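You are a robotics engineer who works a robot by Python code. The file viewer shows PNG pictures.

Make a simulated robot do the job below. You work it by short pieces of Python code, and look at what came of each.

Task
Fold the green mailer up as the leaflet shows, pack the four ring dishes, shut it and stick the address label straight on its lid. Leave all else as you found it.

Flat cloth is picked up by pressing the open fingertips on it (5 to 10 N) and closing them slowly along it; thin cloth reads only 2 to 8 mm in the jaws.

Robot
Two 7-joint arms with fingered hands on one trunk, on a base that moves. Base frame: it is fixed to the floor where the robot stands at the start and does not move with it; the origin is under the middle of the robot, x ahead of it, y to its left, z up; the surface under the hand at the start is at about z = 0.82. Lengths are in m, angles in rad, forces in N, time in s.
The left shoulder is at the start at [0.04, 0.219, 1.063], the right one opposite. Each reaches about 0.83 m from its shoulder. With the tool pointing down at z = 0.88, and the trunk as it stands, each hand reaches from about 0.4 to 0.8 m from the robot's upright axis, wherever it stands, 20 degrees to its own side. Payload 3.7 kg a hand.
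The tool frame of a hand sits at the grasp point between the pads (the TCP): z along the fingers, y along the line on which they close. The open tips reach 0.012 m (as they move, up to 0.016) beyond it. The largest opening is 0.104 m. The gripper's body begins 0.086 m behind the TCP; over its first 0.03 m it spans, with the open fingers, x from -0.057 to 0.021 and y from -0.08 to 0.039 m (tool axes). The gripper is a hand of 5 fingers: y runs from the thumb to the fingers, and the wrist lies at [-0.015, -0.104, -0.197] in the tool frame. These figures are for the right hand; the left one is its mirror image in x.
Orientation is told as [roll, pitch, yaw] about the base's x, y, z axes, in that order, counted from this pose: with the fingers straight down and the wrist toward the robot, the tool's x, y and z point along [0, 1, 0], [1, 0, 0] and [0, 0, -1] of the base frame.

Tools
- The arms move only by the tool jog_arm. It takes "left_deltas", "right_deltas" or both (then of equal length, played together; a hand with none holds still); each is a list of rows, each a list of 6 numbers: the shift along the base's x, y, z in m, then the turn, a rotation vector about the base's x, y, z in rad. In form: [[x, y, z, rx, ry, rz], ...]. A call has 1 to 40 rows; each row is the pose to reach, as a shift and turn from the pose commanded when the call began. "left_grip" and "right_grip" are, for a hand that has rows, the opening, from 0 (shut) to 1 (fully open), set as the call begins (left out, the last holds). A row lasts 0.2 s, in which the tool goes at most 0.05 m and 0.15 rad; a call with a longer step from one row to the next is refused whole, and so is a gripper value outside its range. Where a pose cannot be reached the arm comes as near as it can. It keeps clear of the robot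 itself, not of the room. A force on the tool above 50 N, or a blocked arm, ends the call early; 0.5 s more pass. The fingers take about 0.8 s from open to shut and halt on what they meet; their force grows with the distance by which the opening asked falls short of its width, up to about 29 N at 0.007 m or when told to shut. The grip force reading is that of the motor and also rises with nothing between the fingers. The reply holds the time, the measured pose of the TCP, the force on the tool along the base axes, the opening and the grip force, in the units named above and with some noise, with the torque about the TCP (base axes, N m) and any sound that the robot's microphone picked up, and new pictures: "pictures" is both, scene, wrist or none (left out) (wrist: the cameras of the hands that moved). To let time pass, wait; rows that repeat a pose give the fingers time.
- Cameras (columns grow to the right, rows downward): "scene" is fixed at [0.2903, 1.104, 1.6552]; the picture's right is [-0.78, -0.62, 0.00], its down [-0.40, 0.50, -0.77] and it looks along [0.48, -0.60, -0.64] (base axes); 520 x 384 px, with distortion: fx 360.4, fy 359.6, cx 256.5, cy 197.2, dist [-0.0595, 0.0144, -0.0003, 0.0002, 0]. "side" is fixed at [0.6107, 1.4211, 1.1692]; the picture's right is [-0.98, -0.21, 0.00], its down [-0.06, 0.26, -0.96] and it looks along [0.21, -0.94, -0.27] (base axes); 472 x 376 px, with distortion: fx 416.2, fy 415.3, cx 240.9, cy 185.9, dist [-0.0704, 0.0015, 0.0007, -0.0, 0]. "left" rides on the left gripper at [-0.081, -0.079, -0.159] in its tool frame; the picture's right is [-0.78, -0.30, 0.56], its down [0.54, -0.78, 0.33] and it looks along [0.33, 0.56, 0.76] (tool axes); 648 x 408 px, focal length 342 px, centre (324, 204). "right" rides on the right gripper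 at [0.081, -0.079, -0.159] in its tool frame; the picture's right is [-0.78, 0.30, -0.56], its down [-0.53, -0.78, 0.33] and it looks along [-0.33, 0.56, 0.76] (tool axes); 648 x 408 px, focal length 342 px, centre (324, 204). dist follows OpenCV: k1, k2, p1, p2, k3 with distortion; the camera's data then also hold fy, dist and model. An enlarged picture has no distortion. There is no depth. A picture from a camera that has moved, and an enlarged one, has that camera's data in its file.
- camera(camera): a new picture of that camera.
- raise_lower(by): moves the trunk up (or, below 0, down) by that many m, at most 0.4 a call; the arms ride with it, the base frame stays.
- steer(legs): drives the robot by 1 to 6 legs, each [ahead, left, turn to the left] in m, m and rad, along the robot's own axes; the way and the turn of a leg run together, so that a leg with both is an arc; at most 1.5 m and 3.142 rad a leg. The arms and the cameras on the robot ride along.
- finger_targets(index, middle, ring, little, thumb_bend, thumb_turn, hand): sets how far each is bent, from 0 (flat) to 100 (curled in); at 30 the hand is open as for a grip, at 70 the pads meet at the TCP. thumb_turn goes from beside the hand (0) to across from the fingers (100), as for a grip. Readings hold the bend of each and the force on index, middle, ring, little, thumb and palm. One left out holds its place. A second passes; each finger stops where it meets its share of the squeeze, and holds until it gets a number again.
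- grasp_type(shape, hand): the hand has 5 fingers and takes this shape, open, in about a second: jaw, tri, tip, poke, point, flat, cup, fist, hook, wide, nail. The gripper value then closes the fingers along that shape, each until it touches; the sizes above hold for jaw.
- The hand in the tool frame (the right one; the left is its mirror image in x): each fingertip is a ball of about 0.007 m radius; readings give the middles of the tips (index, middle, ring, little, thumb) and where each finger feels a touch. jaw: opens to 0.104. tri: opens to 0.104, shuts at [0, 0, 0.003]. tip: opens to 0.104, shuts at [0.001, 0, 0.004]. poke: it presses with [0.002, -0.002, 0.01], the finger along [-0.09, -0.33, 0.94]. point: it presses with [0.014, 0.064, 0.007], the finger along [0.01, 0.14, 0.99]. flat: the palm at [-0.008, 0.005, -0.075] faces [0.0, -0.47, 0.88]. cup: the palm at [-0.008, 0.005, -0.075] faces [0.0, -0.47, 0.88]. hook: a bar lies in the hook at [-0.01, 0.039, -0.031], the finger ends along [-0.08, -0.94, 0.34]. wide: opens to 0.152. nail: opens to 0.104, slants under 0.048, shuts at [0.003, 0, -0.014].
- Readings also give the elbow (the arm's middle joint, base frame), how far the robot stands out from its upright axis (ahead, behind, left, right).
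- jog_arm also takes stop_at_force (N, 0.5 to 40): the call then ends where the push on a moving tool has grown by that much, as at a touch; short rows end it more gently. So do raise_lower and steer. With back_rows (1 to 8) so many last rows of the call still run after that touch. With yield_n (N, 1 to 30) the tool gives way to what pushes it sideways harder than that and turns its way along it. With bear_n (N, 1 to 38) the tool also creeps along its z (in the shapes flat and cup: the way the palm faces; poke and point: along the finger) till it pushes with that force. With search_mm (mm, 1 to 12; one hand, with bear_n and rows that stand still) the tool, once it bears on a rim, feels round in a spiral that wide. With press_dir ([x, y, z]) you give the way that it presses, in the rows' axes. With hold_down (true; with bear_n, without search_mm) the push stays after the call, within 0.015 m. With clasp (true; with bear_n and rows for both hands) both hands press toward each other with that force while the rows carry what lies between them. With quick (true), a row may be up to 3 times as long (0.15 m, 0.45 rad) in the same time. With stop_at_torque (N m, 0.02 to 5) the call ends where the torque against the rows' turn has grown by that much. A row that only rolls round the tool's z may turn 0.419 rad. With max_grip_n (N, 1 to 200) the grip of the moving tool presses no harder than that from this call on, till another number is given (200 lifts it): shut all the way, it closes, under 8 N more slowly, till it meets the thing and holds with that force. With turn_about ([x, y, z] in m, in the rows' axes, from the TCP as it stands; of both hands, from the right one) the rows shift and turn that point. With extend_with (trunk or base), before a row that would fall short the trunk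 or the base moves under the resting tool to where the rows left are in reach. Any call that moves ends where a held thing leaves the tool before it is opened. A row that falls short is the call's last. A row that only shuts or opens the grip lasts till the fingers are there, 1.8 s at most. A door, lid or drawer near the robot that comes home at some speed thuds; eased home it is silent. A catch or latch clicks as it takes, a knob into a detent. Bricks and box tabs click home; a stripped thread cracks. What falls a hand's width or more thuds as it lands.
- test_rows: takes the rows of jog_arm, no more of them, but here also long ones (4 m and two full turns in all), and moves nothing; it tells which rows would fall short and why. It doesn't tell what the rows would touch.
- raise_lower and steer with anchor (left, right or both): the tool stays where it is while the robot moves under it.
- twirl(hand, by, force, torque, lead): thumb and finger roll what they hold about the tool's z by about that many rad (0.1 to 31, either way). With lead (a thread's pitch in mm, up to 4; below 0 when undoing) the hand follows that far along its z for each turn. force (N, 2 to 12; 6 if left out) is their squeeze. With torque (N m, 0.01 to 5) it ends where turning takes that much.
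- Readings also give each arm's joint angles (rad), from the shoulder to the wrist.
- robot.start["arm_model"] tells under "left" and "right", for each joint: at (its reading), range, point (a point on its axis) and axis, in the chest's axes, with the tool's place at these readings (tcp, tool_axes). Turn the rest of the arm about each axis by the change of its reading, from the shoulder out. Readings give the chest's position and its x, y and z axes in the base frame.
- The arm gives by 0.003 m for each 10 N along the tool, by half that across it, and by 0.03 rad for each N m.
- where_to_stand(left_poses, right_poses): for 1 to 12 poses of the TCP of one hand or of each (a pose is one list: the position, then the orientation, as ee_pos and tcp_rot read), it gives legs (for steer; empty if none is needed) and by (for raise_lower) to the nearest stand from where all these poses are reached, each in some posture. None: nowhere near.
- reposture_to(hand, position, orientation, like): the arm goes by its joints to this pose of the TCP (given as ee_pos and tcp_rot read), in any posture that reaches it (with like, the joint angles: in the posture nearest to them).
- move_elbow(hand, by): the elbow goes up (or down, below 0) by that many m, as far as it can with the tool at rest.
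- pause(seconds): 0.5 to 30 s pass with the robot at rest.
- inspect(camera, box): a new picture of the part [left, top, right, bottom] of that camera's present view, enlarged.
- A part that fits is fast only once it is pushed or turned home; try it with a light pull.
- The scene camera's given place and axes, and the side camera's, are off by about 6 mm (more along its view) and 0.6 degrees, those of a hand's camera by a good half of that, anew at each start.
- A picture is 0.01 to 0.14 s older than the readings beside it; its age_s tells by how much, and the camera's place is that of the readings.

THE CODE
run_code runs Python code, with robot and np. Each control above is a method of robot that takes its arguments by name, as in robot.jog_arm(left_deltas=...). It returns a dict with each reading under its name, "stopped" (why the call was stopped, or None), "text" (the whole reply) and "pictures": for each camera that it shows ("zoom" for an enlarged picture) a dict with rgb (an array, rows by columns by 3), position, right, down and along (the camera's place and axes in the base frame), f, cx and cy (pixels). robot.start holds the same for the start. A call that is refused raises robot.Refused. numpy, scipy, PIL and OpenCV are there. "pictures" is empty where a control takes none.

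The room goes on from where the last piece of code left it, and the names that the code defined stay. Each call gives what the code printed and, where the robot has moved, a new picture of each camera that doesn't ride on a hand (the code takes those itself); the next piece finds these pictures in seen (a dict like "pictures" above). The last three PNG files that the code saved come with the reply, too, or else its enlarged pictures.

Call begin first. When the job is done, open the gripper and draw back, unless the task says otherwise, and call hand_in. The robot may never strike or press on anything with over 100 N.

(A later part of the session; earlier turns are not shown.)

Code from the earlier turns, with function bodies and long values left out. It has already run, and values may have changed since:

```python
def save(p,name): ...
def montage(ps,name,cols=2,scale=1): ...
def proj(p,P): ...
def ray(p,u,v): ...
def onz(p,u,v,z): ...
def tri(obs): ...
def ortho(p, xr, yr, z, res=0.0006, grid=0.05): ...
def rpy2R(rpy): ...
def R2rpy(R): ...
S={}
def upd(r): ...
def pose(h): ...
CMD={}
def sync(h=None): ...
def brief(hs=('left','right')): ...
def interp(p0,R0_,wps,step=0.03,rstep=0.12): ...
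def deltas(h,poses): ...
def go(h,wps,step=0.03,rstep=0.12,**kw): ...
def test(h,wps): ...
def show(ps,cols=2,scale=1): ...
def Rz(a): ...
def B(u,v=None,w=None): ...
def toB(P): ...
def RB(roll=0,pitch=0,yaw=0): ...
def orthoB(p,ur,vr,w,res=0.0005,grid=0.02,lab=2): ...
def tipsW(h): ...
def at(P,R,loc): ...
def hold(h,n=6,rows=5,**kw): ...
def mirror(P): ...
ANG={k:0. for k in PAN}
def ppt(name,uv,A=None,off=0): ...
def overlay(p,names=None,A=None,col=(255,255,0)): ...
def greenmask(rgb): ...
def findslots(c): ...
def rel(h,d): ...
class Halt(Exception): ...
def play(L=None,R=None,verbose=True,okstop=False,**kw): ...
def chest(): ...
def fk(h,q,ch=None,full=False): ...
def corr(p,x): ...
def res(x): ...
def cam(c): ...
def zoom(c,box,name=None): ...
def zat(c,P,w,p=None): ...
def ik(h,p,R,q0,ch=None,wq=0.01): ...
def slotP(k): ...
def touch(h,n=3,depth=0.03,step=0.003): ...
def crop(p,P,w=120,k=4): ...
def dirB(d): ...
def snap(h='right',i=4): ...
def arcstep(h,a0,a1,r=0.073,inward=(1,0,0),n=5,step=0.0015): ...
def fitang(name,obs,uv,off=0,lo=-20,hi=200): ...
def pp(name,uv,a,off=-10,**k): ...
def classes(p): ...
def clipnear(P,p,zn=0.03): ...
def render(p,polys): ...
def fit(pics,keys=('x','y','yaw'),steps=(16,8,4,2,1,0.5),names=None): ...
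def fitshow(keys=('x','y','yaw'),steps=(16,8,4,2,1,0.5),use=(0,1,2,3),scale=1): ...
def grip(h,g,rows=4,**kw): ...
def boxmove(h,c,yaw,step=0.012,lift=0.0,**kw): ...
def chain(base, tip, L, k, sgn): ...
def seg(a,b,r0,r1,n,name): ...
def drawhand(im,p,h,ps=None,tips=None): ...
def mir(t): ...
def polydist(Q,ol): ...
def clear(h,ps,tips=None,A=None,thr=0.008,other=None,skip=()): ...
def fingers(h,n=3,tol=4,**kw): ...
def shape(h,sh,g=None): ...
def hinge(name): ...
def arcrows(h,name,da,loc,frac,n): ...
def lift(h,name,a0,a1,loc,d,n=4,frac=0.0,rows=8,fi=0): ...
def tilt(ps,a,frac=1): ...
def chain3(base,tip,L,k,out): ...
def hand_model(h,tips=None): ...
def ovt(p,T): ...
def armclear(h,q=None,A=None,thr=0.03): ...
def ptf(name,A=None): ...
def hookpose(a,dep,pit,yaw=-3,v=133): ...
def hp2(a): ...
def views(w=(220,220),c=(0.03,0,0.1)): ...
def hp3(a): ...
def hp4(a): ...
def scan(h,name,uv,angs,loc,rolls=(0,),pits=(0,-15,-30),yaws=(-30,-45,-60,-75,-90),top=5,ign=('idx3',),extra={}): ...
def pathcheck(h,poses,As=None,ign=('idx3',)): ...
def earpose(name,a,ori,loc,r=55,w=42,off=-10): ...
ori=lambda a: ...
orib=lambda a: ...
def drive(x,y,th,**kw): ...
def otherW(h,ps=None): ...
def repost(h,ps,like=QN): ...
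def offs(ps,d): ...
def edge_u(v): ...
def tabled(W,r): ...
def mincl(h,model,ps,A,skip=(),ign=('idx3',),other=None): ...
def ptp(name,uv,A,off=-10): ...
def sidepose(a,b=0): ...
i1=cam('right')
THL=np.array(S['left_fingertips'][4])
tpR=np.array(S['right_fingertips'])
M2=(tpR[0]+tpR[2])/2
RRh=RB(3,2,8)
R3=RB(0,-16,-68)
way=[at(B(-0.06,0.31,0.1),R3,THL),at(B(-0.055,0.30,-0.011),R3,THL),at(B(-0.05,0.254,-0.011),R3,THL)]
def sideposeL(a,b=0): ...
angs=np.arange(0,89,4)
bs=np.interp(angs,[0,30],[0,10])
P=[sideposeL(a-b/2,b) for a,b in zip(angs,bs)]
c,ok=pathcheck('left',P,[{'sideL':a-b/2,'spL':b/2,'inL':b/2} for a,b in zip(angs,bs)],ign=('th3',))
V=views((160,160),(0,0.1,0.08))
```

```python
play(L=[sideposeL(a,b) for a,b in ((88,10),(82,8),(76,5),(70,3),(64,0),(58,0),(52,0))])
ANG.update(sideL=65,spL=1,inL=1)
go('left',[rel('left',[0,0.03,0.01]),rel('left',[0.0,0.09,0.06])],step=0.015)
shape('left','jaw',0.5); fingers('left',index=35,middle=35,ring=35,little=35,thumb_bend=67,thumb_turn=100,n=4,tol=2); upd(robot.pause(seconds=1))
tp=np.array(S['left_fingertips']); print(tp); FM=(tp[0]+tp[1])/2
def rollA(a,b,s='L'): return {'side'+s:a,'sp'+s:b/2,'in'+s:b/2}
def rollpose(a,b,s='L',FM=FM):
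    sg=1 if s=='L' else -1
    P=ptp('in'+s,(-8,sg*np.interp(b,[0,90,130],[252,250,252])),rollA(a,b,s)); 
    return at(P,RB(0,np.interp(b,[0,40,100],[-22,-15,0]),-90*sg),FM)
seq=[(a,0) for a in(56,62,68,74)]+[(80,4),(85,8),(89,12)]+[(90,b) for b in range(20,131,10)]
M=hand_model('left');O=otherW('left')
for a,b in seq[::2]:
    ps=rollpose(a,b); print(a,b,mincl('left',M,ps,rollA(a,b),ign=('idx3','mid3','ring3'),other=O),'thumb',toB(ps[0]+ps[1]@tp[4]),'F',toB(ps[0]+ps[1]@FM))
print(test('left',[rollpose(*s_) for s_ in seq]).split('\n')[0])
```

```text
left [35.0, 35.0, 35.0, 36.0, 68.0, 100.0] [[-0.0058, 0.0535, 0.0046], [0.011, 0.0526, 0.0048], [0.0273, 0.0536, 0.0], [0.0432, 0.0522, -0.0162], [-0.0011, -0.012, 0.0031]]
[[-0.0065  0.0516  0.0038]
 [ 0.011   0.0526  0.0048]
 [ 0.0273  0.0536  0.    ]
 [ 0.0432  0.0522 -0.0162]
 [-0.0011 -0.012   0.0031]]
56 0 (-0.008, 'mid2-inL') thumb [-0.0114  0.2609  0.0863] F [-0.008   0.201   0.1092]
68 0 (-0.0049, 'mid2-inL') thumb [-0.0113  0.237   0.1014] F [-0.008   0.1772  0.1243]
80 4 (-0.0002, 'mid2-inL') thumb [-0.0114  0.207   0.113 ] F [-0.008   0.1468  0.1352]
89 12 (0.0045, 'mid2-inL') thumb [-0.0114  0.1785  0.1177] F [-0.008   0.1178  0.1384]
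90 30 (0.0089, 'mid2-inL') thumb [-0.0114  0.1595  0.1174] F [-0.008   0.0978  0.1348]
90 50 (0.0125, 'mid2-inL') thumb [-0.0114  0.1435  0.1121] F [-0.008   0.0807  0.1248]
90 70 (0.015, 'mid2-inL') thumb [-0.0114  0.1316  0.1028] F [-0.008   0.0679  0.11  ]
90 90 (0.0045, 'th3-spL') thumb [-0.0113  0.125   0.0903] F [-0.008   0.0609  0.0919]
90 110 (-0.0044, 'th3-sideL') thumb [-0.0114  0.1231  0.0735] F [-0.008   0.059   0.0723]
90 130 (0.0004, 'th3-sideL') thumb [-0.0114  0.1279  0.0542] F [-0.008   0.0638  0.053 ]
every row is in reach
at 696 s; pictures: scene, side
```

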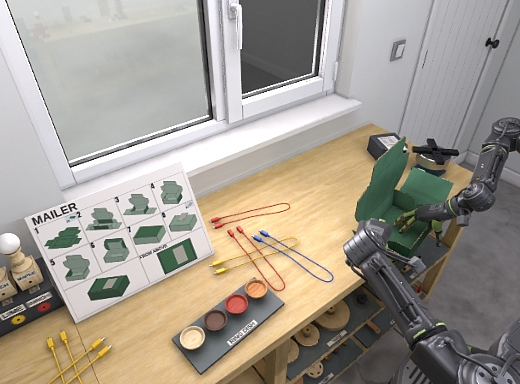

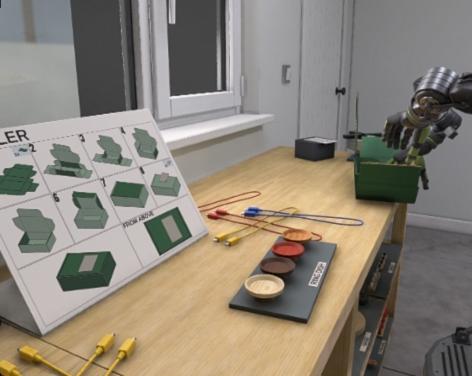

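```python
def rollpose(a,b,s='L',FM=FM):
    sg=1 if s=='L' else -1
    P=ptp('in'+s,(-8,sg*np.interp(b,[0,50,90,110,130],[254,252,246,245,250])),rollA(a,b,s)); 
    return at(P,RB(0,np.interp(a+b,[60,100,140,185],[-32,-22,-12,0]),-90*sg),FM)
seq=[(a,0) for a in(54,60,66,72)]+[(78,4),(84,8),(88,12)]+[(90,b) for b in range(18,91,6)]
P=[rollpose(*s_) for s_ in seq]; pre=[offs(P[0],[0,0.03,0.01]),P[0]]
c1,ok1=pathcheck('left',interp(*CMD['left'],pre,0.015)); c,ok=pathcheck('left',P,[rollA(*s_) for s_ in seq],ign=('idx3','mid3','ring3','mid2','idx2'))
assert ok and ok1 and c1>-0.005
go('left',pre,step=0.015); print(S['left_elbow'],armclear('left'))
play(L=P[:12]); brief(['left']); play(L=P[12:]); brief()
ANG.update(rollA(90,90))
V=views((130,130),(0,0.1,0.06))
show([overlay(V[0],['inL','spL','sideL','base']),V[2],V[1],V[3]])
```

```text
check left 25.6 ('mid2-inL', 7) every row is in reach
  check left -1.0 ('lit3-inL', 0) every row is in reach
[0.2126, 0.7238, 1.0797] {}
left pos [0.4417 0.3141 0.9407] rpy [ 0.    -0.246 -1.641] F [0.8, 0.7, 2.3] w 0.0524 ff [2.0, 0.0, 0.1, 0.0, 0.1, 0.0]
left pos [0.4381 0.2922 0.914 ] rpy [-0.001 -0.027 -1.637] F [0.2, 0.1, 2.1] w 0.0501 ff [0.0, 1.8, 0.0, 0.0, 0.0, 0.1]
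right pos [0.3791 0.16   0.8314] rpy [0.045 0.001 0.081] F [-3.0, -0.6, 14.8] w 0.1032 ff [4.0, 0.1, 10.2, 0.0, 0.0, 0.0]
at 703 s; pictures: scene, side, v057.png
```

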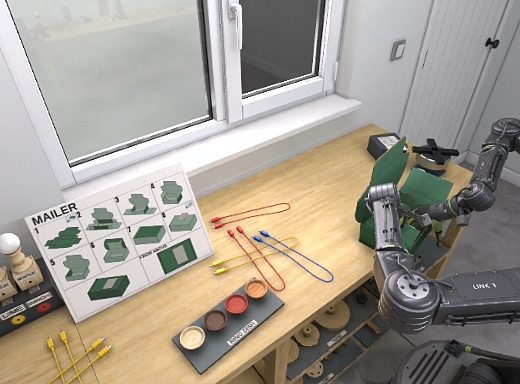

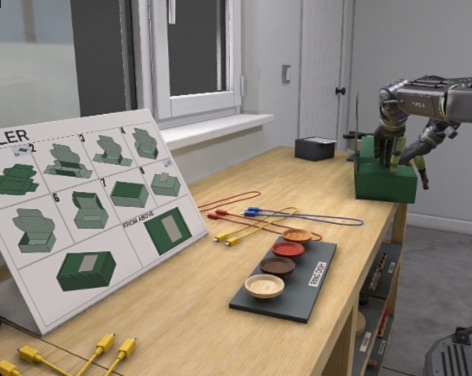

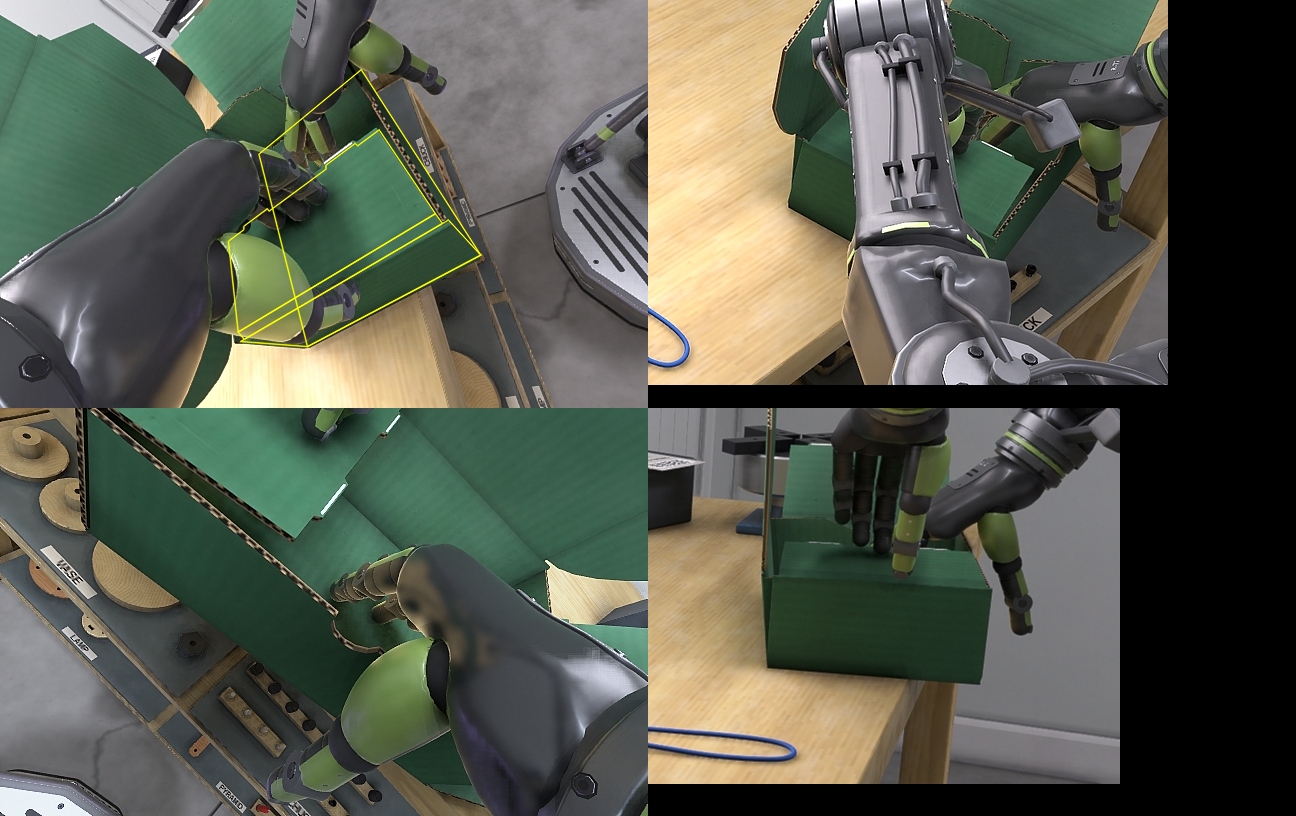

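```python
tp=np.array(S['left_fingertips']); print(tp); TL=tp[4]
RJ=RB(0,0,-90)
go('left',[at(B(-0.0114,0.130,0.08),RJ,TL),at(B(-0.0114,0.129,0.06),RJ,TL)],step=0.005); brief(['left'])
go('left',[at(B(-0.0114,0.128,0.043),RJ,TL)],step=0.004); brief(); print(toB(tipsW('left')))
ANG.update(rollA(90,140))
V=views((130,130),(0,0.1,0.06))
show([overlay(V[0],['inL','spL','sideL','base']),V[1]],scale=1.3)
```

```text
[[-0.0058  0.0525  0.0049]
 [ 0.011   0.0512  0.0035]
 [ 0.0273  0.0536  0.    ]
 [ 0.0432  0.0522 -0.0162]
 [-0.0011 -0.012   0.0031]]
left pos [0.4401 0.2934 0.8826] rpy [-0.003 -0.005 -1.638] F [1.2, 0.2, 4.4] w 0.0493 ff [2.1, 0.3, 0.0, 0.0, 0.0, 0.1]
left pos [0.4382 0.2921 0.8658] rpy [-0.005 -0.008 -1.64 ] F [0.7, -1.7, 2.2] w 0.049 ff [1.4, 0.6, 0.1, 0.1, 0.0, 0.1]
right pos [0.3792 0.1599 0.8314] rpy [0.045 0.001 0.081] F [-2.7, -0.4, 14.5] w 0.1032 ff [3.6, 0.0, 10.5, 0.0, 0.0, 0.0]
[[-0.0176  0.0643  0.0412]
 [ 0.      0.064   0.0415]
 [ 0.0154  0.0629  0.0456]
 [ 0.0314  0.0644  0.0617]
 [-0.0127  0.1286  0.0421]]
at 707 s; pictures: scene, side, v058.png
```

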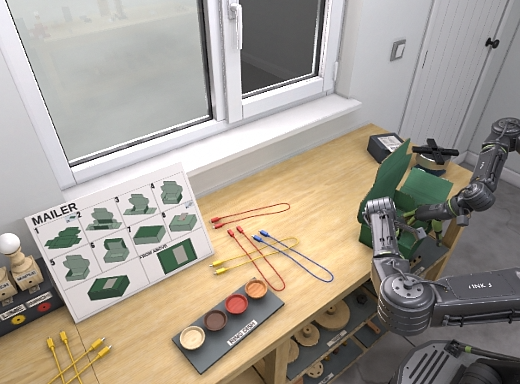

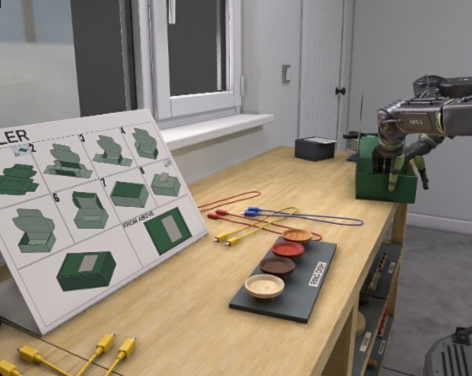

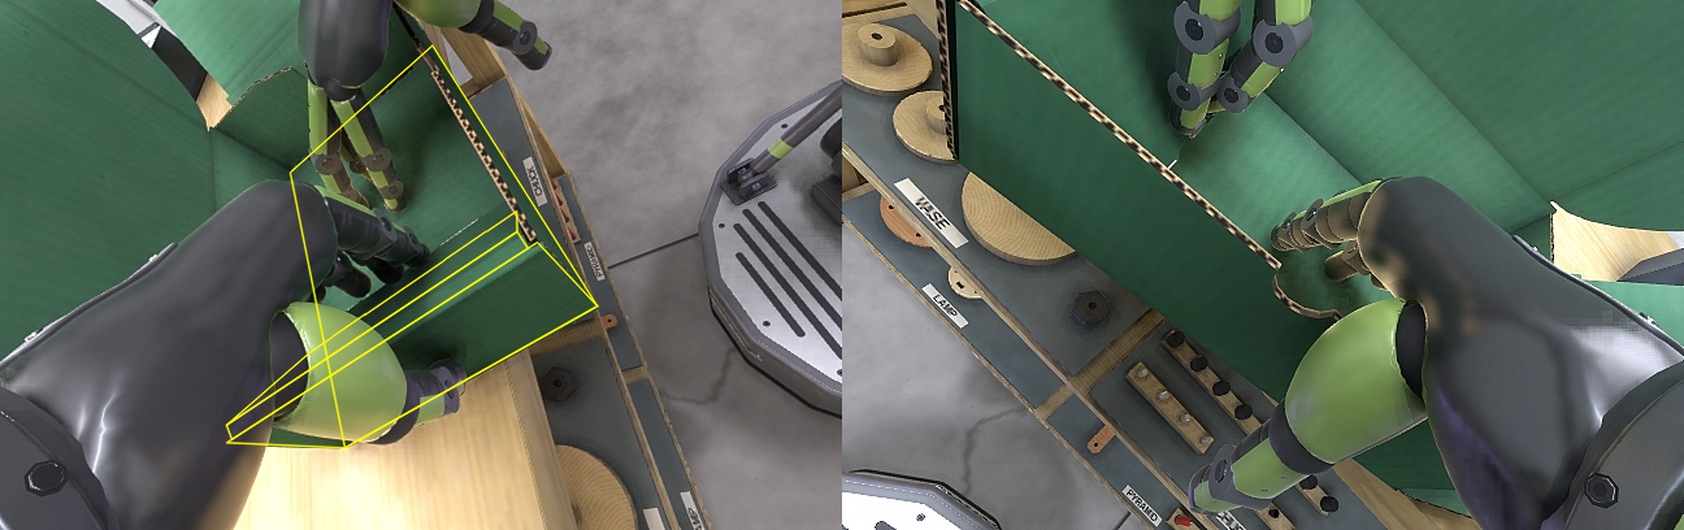

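```python
def ft(h,**kw):
    r=upd(robot.finger_targets(hand=h,**kw)); ex=[l for l in r['text'].split('\n') if not l.startswith(('left_','right_','t:','trunk travel','robot x','stands out','chest ')) and 'joints allow' not in l]
    print(S[h+'_bend'],S[h+'_finger forces'],S[h+'_contact_force'],S[h+'_gripper_width'],ex)
for i in range(2): ft('left',index=48,middle=48,ring=48)
go('left',[at(B(-0.0114,0.128,0.03),RJ,TL)],step=0.004); brief(['left'])
for i in range(3): ft('left',index=62,middle=62,ring=62)
print(toB(tipsW('left')))
V=views((130,130),(0,0.1,0.06))
show([V[0],V[1]],scale=1.3)
```

```text
[48.0, 47.0, 49.0, 35.0, 66.0, 100.0] [1.9, 0.7, 0.2, 0.1, 0.2, 0.0] [0.1, -3.1, 0.1] 0.034 []
[51.0, 49.0, 48.0, 35.0, 66.0, 100.0] [2.6, 0.0, 0.0, 0.0, 0.0, 0.0] [-0.4, -3.5, 0.7] 0.0293 []
left pos [0.4384 0.2915 0.8513] rpy [-0.001 -0.004 -1.64 ] F [0.9, -1.4, 1.0] w 0.0316 ff [1.7, 0.5, 0.0, 0.0, 0.2, 0.0]
[59.0, 58.0, 62.0, 35.0, 66.0, 100.0] [3.8, 4.1, 7.9, 0.1, 10.6, 0.0] [0.6, -5.5, -0.1] 0.0202 []
[60.0, 61.0, 63.0, 35.0, 67.0, 100.0] [8.2, 6.8, 2.9, 0.1, 13.2, 0.0] [-0.7, -5.4, -0.1] 0.019 []
[60.0, 60.0, 61.0, 35.0, 68.0, 100.0] [4.4, 3.2, 2.4, 0.1, 6.6, 0.0] [-0.3, -4.0, 2.6] 0.0193 []
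[[-0.0177  0.094   0.0257]
 [ 0.0002  0.0952  0.0274]
 [ 0.0153  0.0957  0.0311]
 [ 0.0311  0.0621  0.049 ]
 [-0.0115  0.128   0.0276]]
at 715 s; pictures: scene, side, v059.png
```

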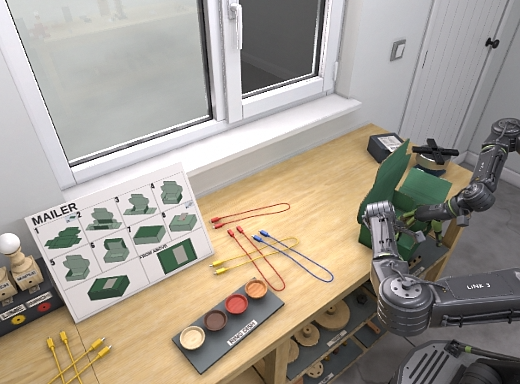

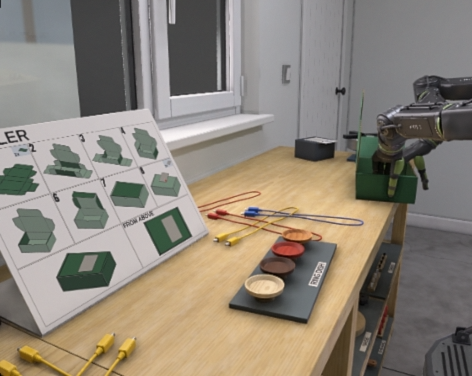

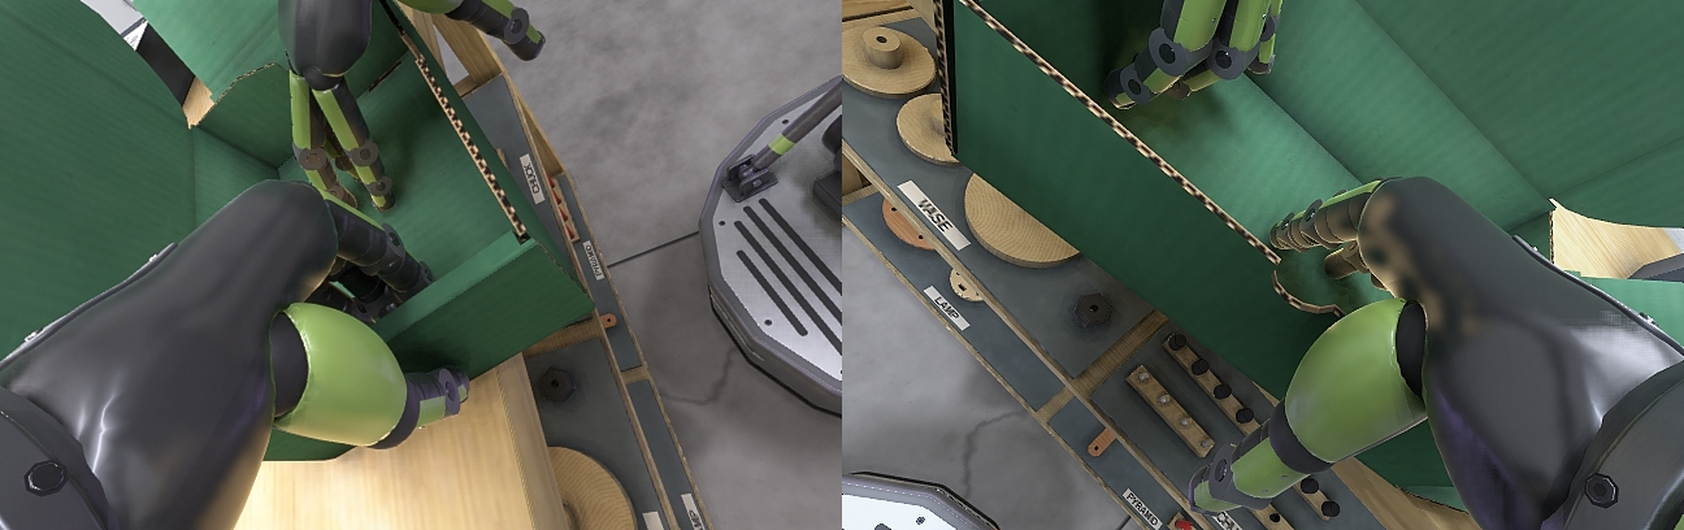

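```python
sync('right'); go('right',rel('right',[-0.003,0,0.13]),step=0.015); sync('right')
ANG.update(rollA(90,168)); ANG['back']=90
ps=(B(-0.02,-0.075,0.19),RB(0,-10,50)); c,ok=pathcheck('right',interp(*CMD['right'],[ps],0.015))
assert ok and c>0.003
go('right',ps,step=0.02)
pr=cam('right'); z=zat('right',B(-0.0,0.1,0.03),240,pr)
show([overlay(pr,['inL','spL','sideL','base']),z],scale=1.4); brief()
```

```text
!! right off by 0.0066 m 0.039 rad
  check right 9.1 ('lit2-tuck', 6) every row is in reach
left pos [0.4383 0.2899 0.8508] rpy [-0.004 -0.001 -1.641] F [-0.2, -0.9, 0.4] w 0.0192 ff [4.6, 3.4, 1.0, 0.0, 8.1, 0.0]
right pos [0.4168 0.1017 1.0072] rpy [ 0.004 -0.17   0.806] F [-0.2, 0.1, 0.4] w 0.103 ff [0.0, 0.0, 0.0, 0.0, 0.0, 0.0]
at 720 s; pictures: scene, side, v060.png
```

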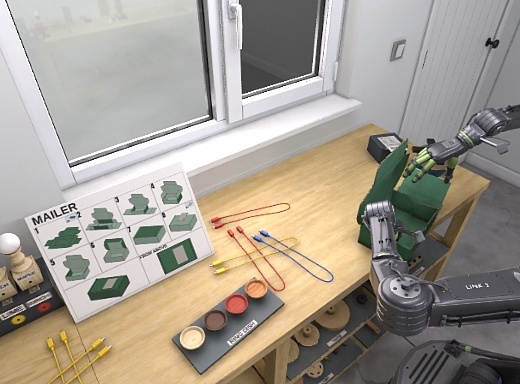

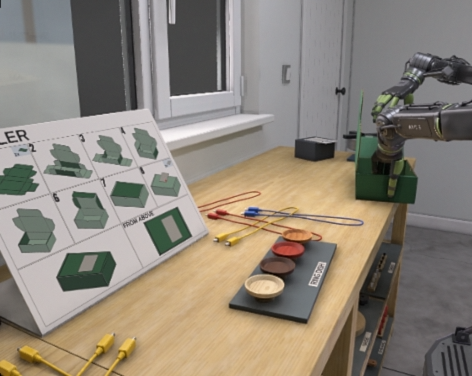

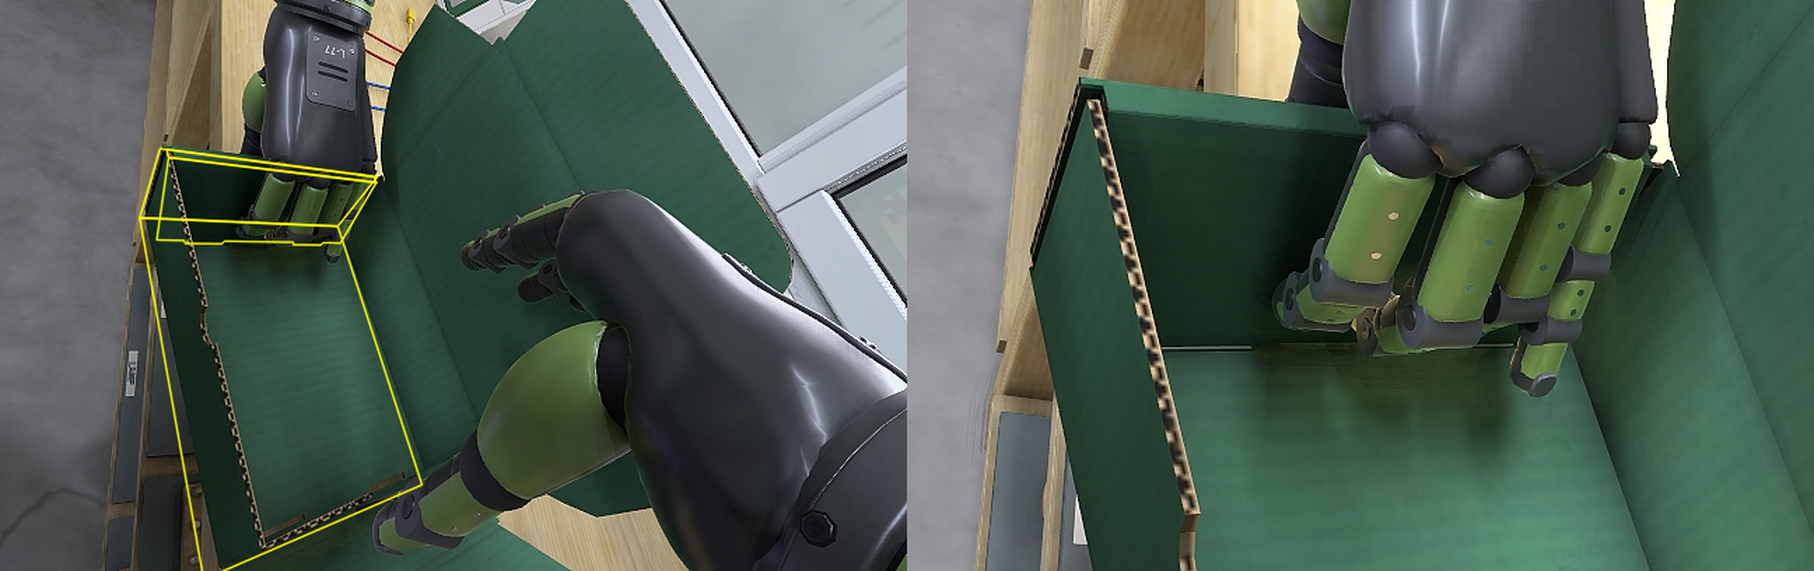

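```python
sync('left'); r=grip('left',0.0,6,max_grip_n=200); brief(['left']); print(S['left_gripper_force'],S['left_bend'],toB(tipsW('left')))
z=zat('right',B(-0.0,0.1,0.03),240); show([z],1,1.3)
```

```text
left pos [0.4373 0.2924 0.8503] rpy [-0.006 -0.001 -1.641] F [-0.1, 0.6, 0.2] w 0.0135 ff [13.0, 5.6, 2.4, 0.1, 20.8, 0.1]
28.8 [66.0, 66.0, 67.0, 66.0, 68.0, 100.0] [[-0.0173  0.1025  0.0269]
 [-0.002   0.1029  0.0266]
 [ 0.015   0.1048  0.0312]
 [ 0.0293  0.1014  0.0413]
 [-0.0129  0.1209  0.0289]]
at 723 s; pictures: scene, side, v061.png
```

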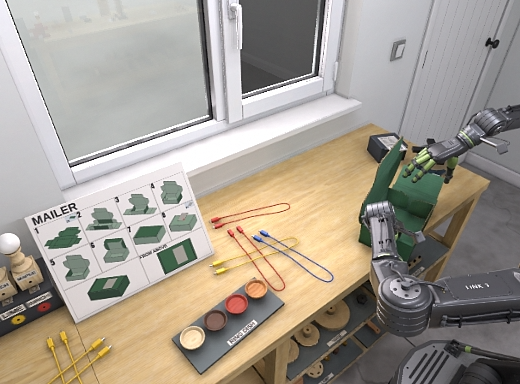

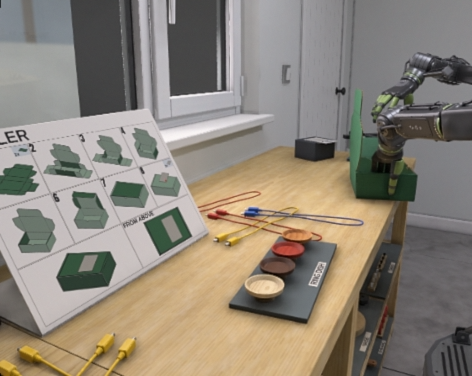

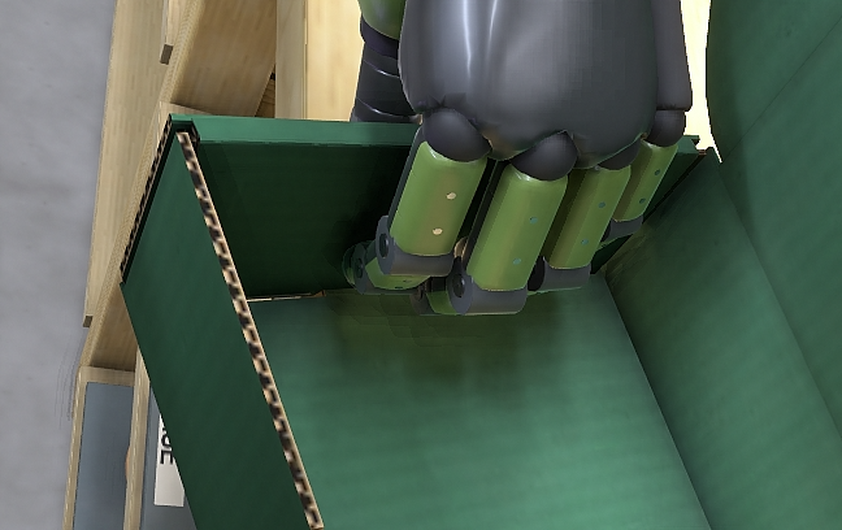

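```python
print(r['text'][-700:]); print([k for k in r.keys()])
V=views((160,160),(0,0.05,0.06)); ANG.update(rollA(90,180)); fit(V,('x','y','yaw','back','lid'),(8,4,2,1))
pr=cam('right')
show([zat('right',B(-0.04,0.108,0.003),108,pr),zat('right',B(0.04,0.108,0.003),108,pr),overlay(pr,['inL','spL','sideL','base','slotAL','slotBL']),overlay(V[0],['inL','spL','sideL','base'])],2,1.2)
```

```text
: fingers
right_bend: [30.0, 16.0, 30.0, 32.0, 35.0, 97.0]
right_finger forces: [0.0, 0.0, 0.0, 0.0, 0.0, 0.1]
right_fingertips: [[0.0056, 0.0578, 0.0028], [-0.0112, 0.0819, -0.0023], [-0.0272, 0.0602, 0.0003], [-0.0432, 0.0573, -0.0186], [-0.0005, -0.0587, 0.0011]]
right_joint angles: [1.759, 0.915, -1.573, 2.143, 1.471, -0.855, 0.384]
right_elbow: [0.1784, -0.2559, 1.1645]
left joints allow a turn about the tool's z of: [2.443, -2.967]
trunk travel left (down, up): [-0.363, 0.109]
robot x, y, heading: [0.0034, 0.2307, -0.136]
stands out: [0.505, 0.367, 0.521, 0.52]
chest position: [0.0019, 0.2308, 1.1253]
chest axes: [[0.99, -0.141, -0.0019], [0.141, 0.99, -0.0001], [0.0018, -0.0002, 1.0]]
['stopped', 'text', 't', 'left_ee_pos', 'left_tcp_rot', 'left_contact_force', 'left_mean force', 'left_torque', 'left_gripper_width', 'left_gripper_force', 'left_shape', 'left_bend', 'left_finger forces', 'left_fingertips', 'left_touch', 'left_joint angles', 'left_elbow', 'right_ee_pos', 'right_tcp_rot', 'right_contact_force', 'right_mean force', 'right_torque', 'right_gripper_width', 'right_gripper_force', 'right_shape', 'right_bend', 'right_finger forces', 'right_fingertips', 'right_joint angles', 'right_elbow', "left joints allow a turn about the tool's z of", 'trunk travel left (down, up)', 'robot x, y, heading', 'stands out', 'chest position', 'chest axes', 'pictures']
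fit c [0.4543 0.1712 0.8205] yaw 0.0250 {'back': 85.2, 'lid': 6.8}
at 723 s; pictures: v062.png
```

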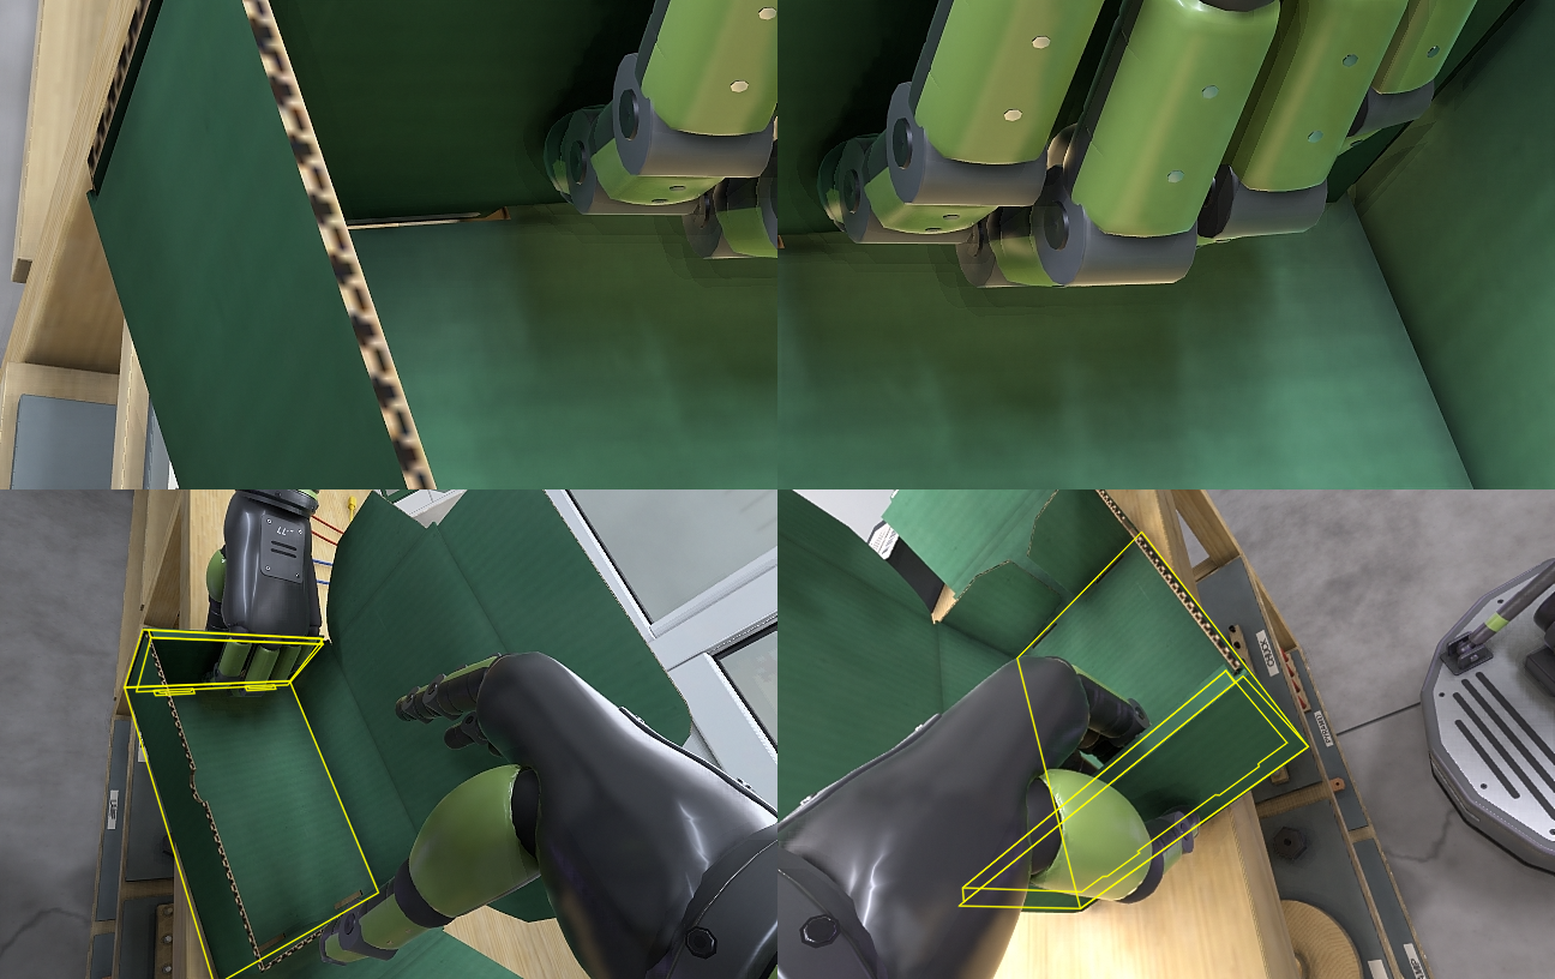

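```python
grip('left',0.2,4); grip('left',0.4,4); brief(['left'])
go('left',rel('left',[0,0,0.1]),step=0.015); go('left',rel('left',[-0.03,0.1,0.05]),step=0.02)
V=views((160,160),(0,0.05,0.06)); fit(V,('x','y','yaw','back','lid'),(2,1))
pr=cam('right')
show([zat('right',B(-0.02,0.108,0.02),150,pr),zat('right',B(0.04,0.108,0.003),108,pr),zat('scene',B(0,0.1,0.04),87),zat('left',B(0,0.11,0.05),300)],2,1.2)
```

```text
>> heard: click, click
left pos [0.4374 0.2925 0.8504] rpy [-0.004 -0.001 -1.641] F [-0.8, -0.3, 0.8] w 0.041 ff [0.0, 0.0, 0.0, 0.0, 0.1, 0.1]
fit c [0.4542 0.1732 0.8205] yaw 0.0400 {'back': 85.2, 'lid': 6.8}
at 729 s; pictures: scene, side, v063.png
```

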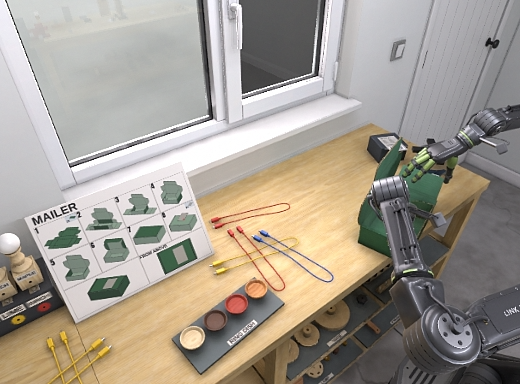

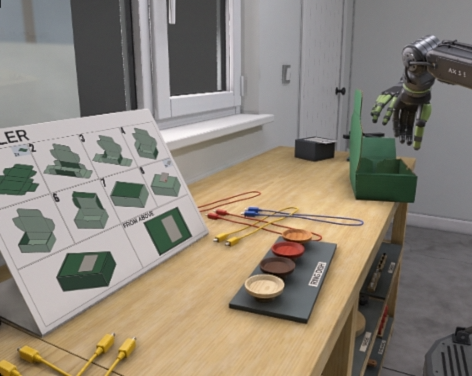

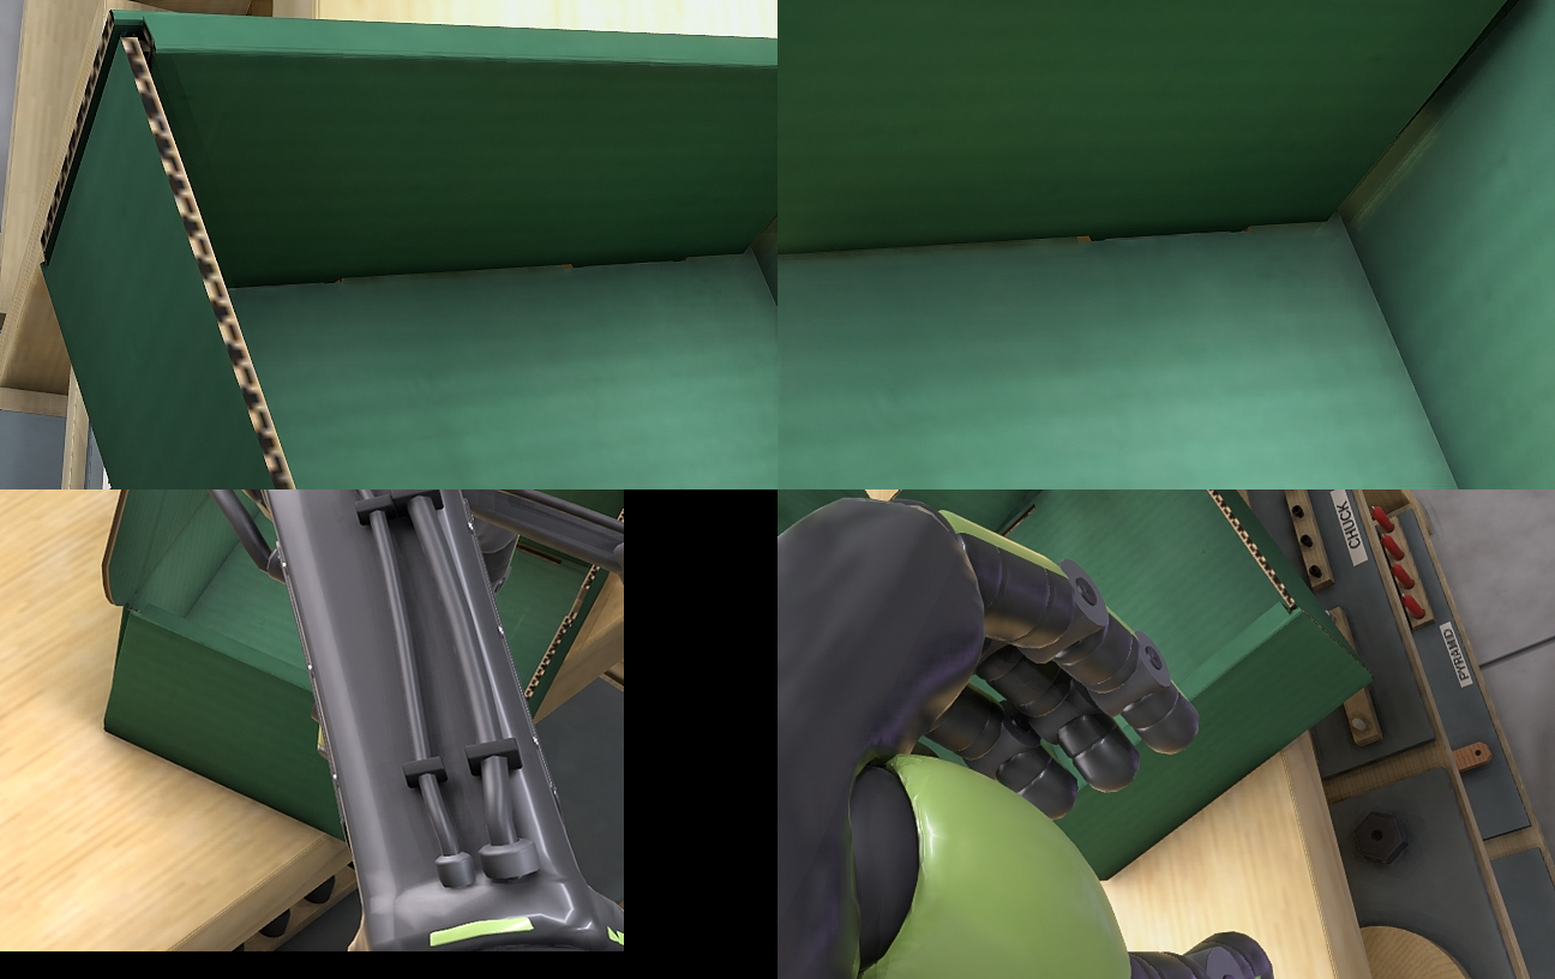

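```python
go('right',[rel('right',[-0.08,-0.05,0.04]),(B(-0.16,-0.25,0.25),RB(0,0,20))],step=0.02)
RJ=RB(0,0,-90)
go('left',[(B(-0.015,0.114,0.13),RJ),(B(-0.015,0.114,0.04),RJ)],step=0.015)
grip('left',0,5); brief(['left'])
boxmove('left',[0.515,0.169],-0.27,step=0.006); brief(['left'])
V=views((200,200),(0,0.0,0.08)); fit(V,('x','y','yaw','back','lid'),(8,4,2,1)); show([overlay(p) for p in V])
```

```text
left pos [0.4345 0.2883 0.8618] rpy [ 0.001  0.001 -1.534] F [-0.4, 0.1, -0.1] w 0.0008 ff [17.0, 7.8, 2.5, 0.7, 27.8, 0.0]
left pos [0.5293 0.2844 0.8613] rpy [-0.002 -0.006 -1.841] F [-1.8, 0.0, 2.9] w 0.0001 ff [18.8, 7.2, 2.0, 0.6, 27.9, 0.1]
fit c [0.5319 0.1679 0.8205] yaw -0.1450 {'back': 86.0, 'lid': 6.0}
at 741 s; pictures: scene, side, v064.png
```

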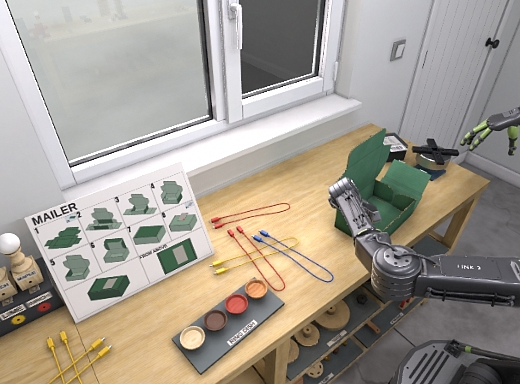

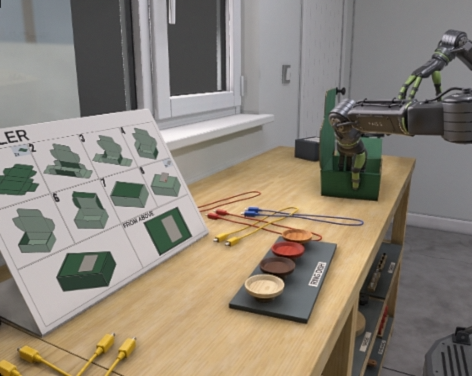

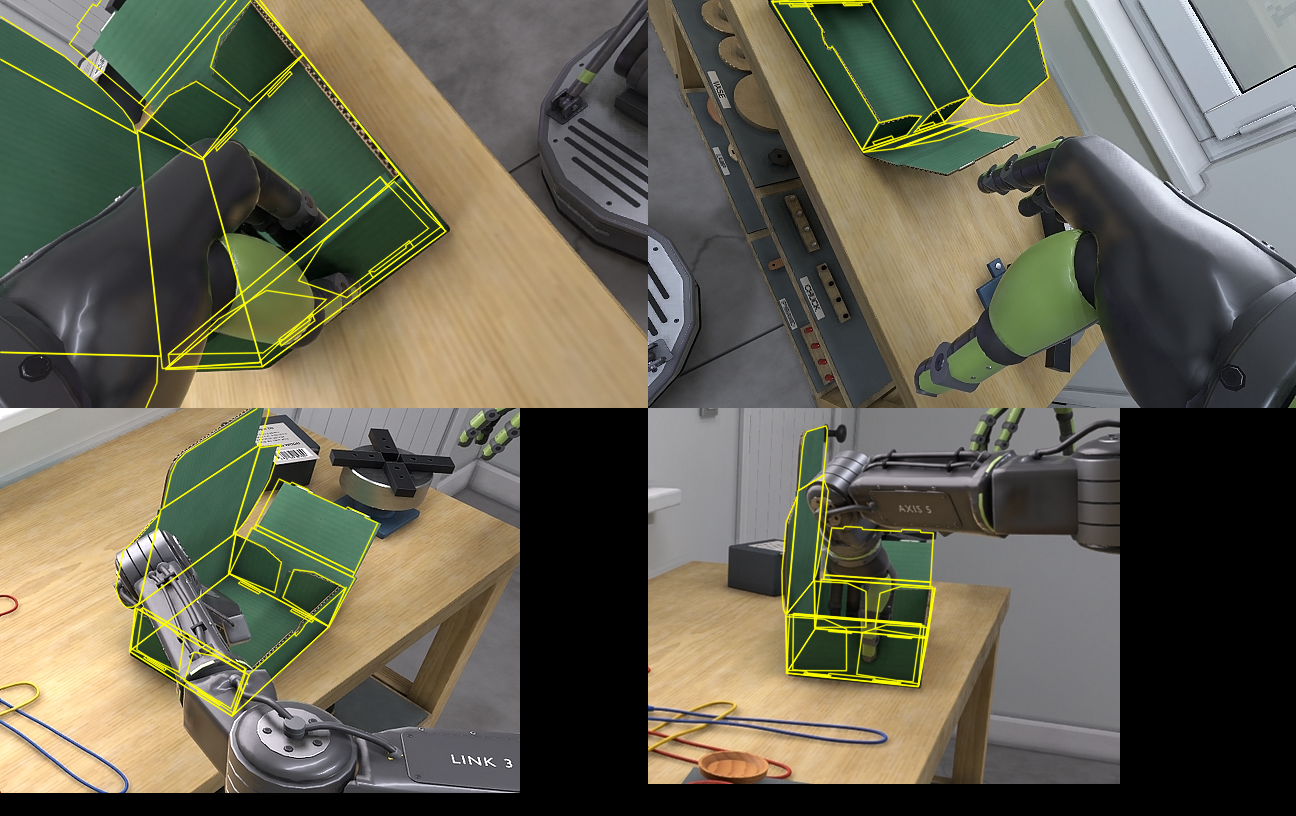

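```python
grip('left',0.2,4); grip('left',0.45,3)
go('left',rel('left',[0,0,0.1]),step=0.015); go('left',(B(-0.1,0.12,0.2),RB(0,0,-25)),step=0.025)
shape('left','jaw'); fingers('left',middle=16,n=3); tpL=np.array(S['left_fingertips']); M2L=(tpL[0]+tpL[2])/2
shape('right','jaw',0.5); fingers('right',index=35,middle=35,ring=35,little=35,thumb_bend=67,thumb_turn=100,n=4,tol=2); upd(robot.pause(seconds=1))
ANG['sideR']=60
V=views((200,200),(0,0.0,0.08)); fit(V,('x','y','yaw','back','lid','sideR'),(4,2,1))
RLh=RB(-3,2,-8); way=[at(B(-0.015,0.025,0.11),RLh,M2L),at(B(-0.015,0.025,0.025),RLh,M2L)]
c,ok=pathcheck('left',interp(*CMD['left'],way,0.015)); assert ok and c>0
go('left',way,step=0.02); touch('left',4); hold('left',13)
V=views((200,200),(0,0.0,0.08)); fit(V,('x','y','yaw'),(2,1))
tp=np.array(S['right_fingertips']); FMR=(tp[0]+tp[1])/2; TR=tp[4]
seq=[(a,0) for a in(48,54,60,66,72)]+[(78,4),(84,8),(88,12)]+[(90,b) for b in range(18,91,6)]
P=[rollpose(a,b,'R',FMR) for a,b in seq]; pre=[offs(P[0],[-0.03,-0.03,0.08]),offs(P[0],[0,-0.02,0.02]),P[0]]
c1,ok1=pathcheck('right',interp(*CMD['right'],pre,0.015)); c,ok=pathcheck('right',P,[rollA(a,b,'R') for a,b in seq],ign=('idx3','mid3','ring3','mid2','idx2'))
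show([overlay(V[1]),overlay(V[2])])
```

```text
left [31.0, 16.0, 30.0, 32.0, 35.0, 97.0] [[-0.006, 0.0578, 0.0027], [0.0109, 0.0821, -0.0025], [0.0281, 0.0597, 0.0005], [0.0431, 0.0559, -0.0181], [-0.0002, -0.0599, 0.0005]]
right [36.0, 35.0, 35.0, 37.0, 67.0, 100.0] [[0.0057, 0.0517, 0.0039], [-0.0107, 0.052, 0.0041], [-0.028, 0.0529, -0.0009], [-0.0426, 0.0517, -0.016], [0.0001, -0.0119, 0.0031]]
fit c [0.5308 0.167  0.8205] yaw -0.1300 {'back': 86.0, 'lid': 6.0, 'sideR': 52.0}
  check left 14.5 ('idx3-base', 14) every row is in reach
left pos [0.4602 0.2004 0.8313] rpy [-0.044  0.007 -0.272] F [-3.1, 1.8, 12.5] w 0.1034 ff [2.4, 0.0, 9.3, 0.0, 0.0, 0.0]
fit c [0.5309 0.168  0.8205] yaw -0.1300 {}
  check right -24.3 ('th1-chuck', 19) every row is in reach
  check right -24.3 ('th1-chuck', 0) every row is in reach
at 764 s; pictures: scene, side, v065.png
```

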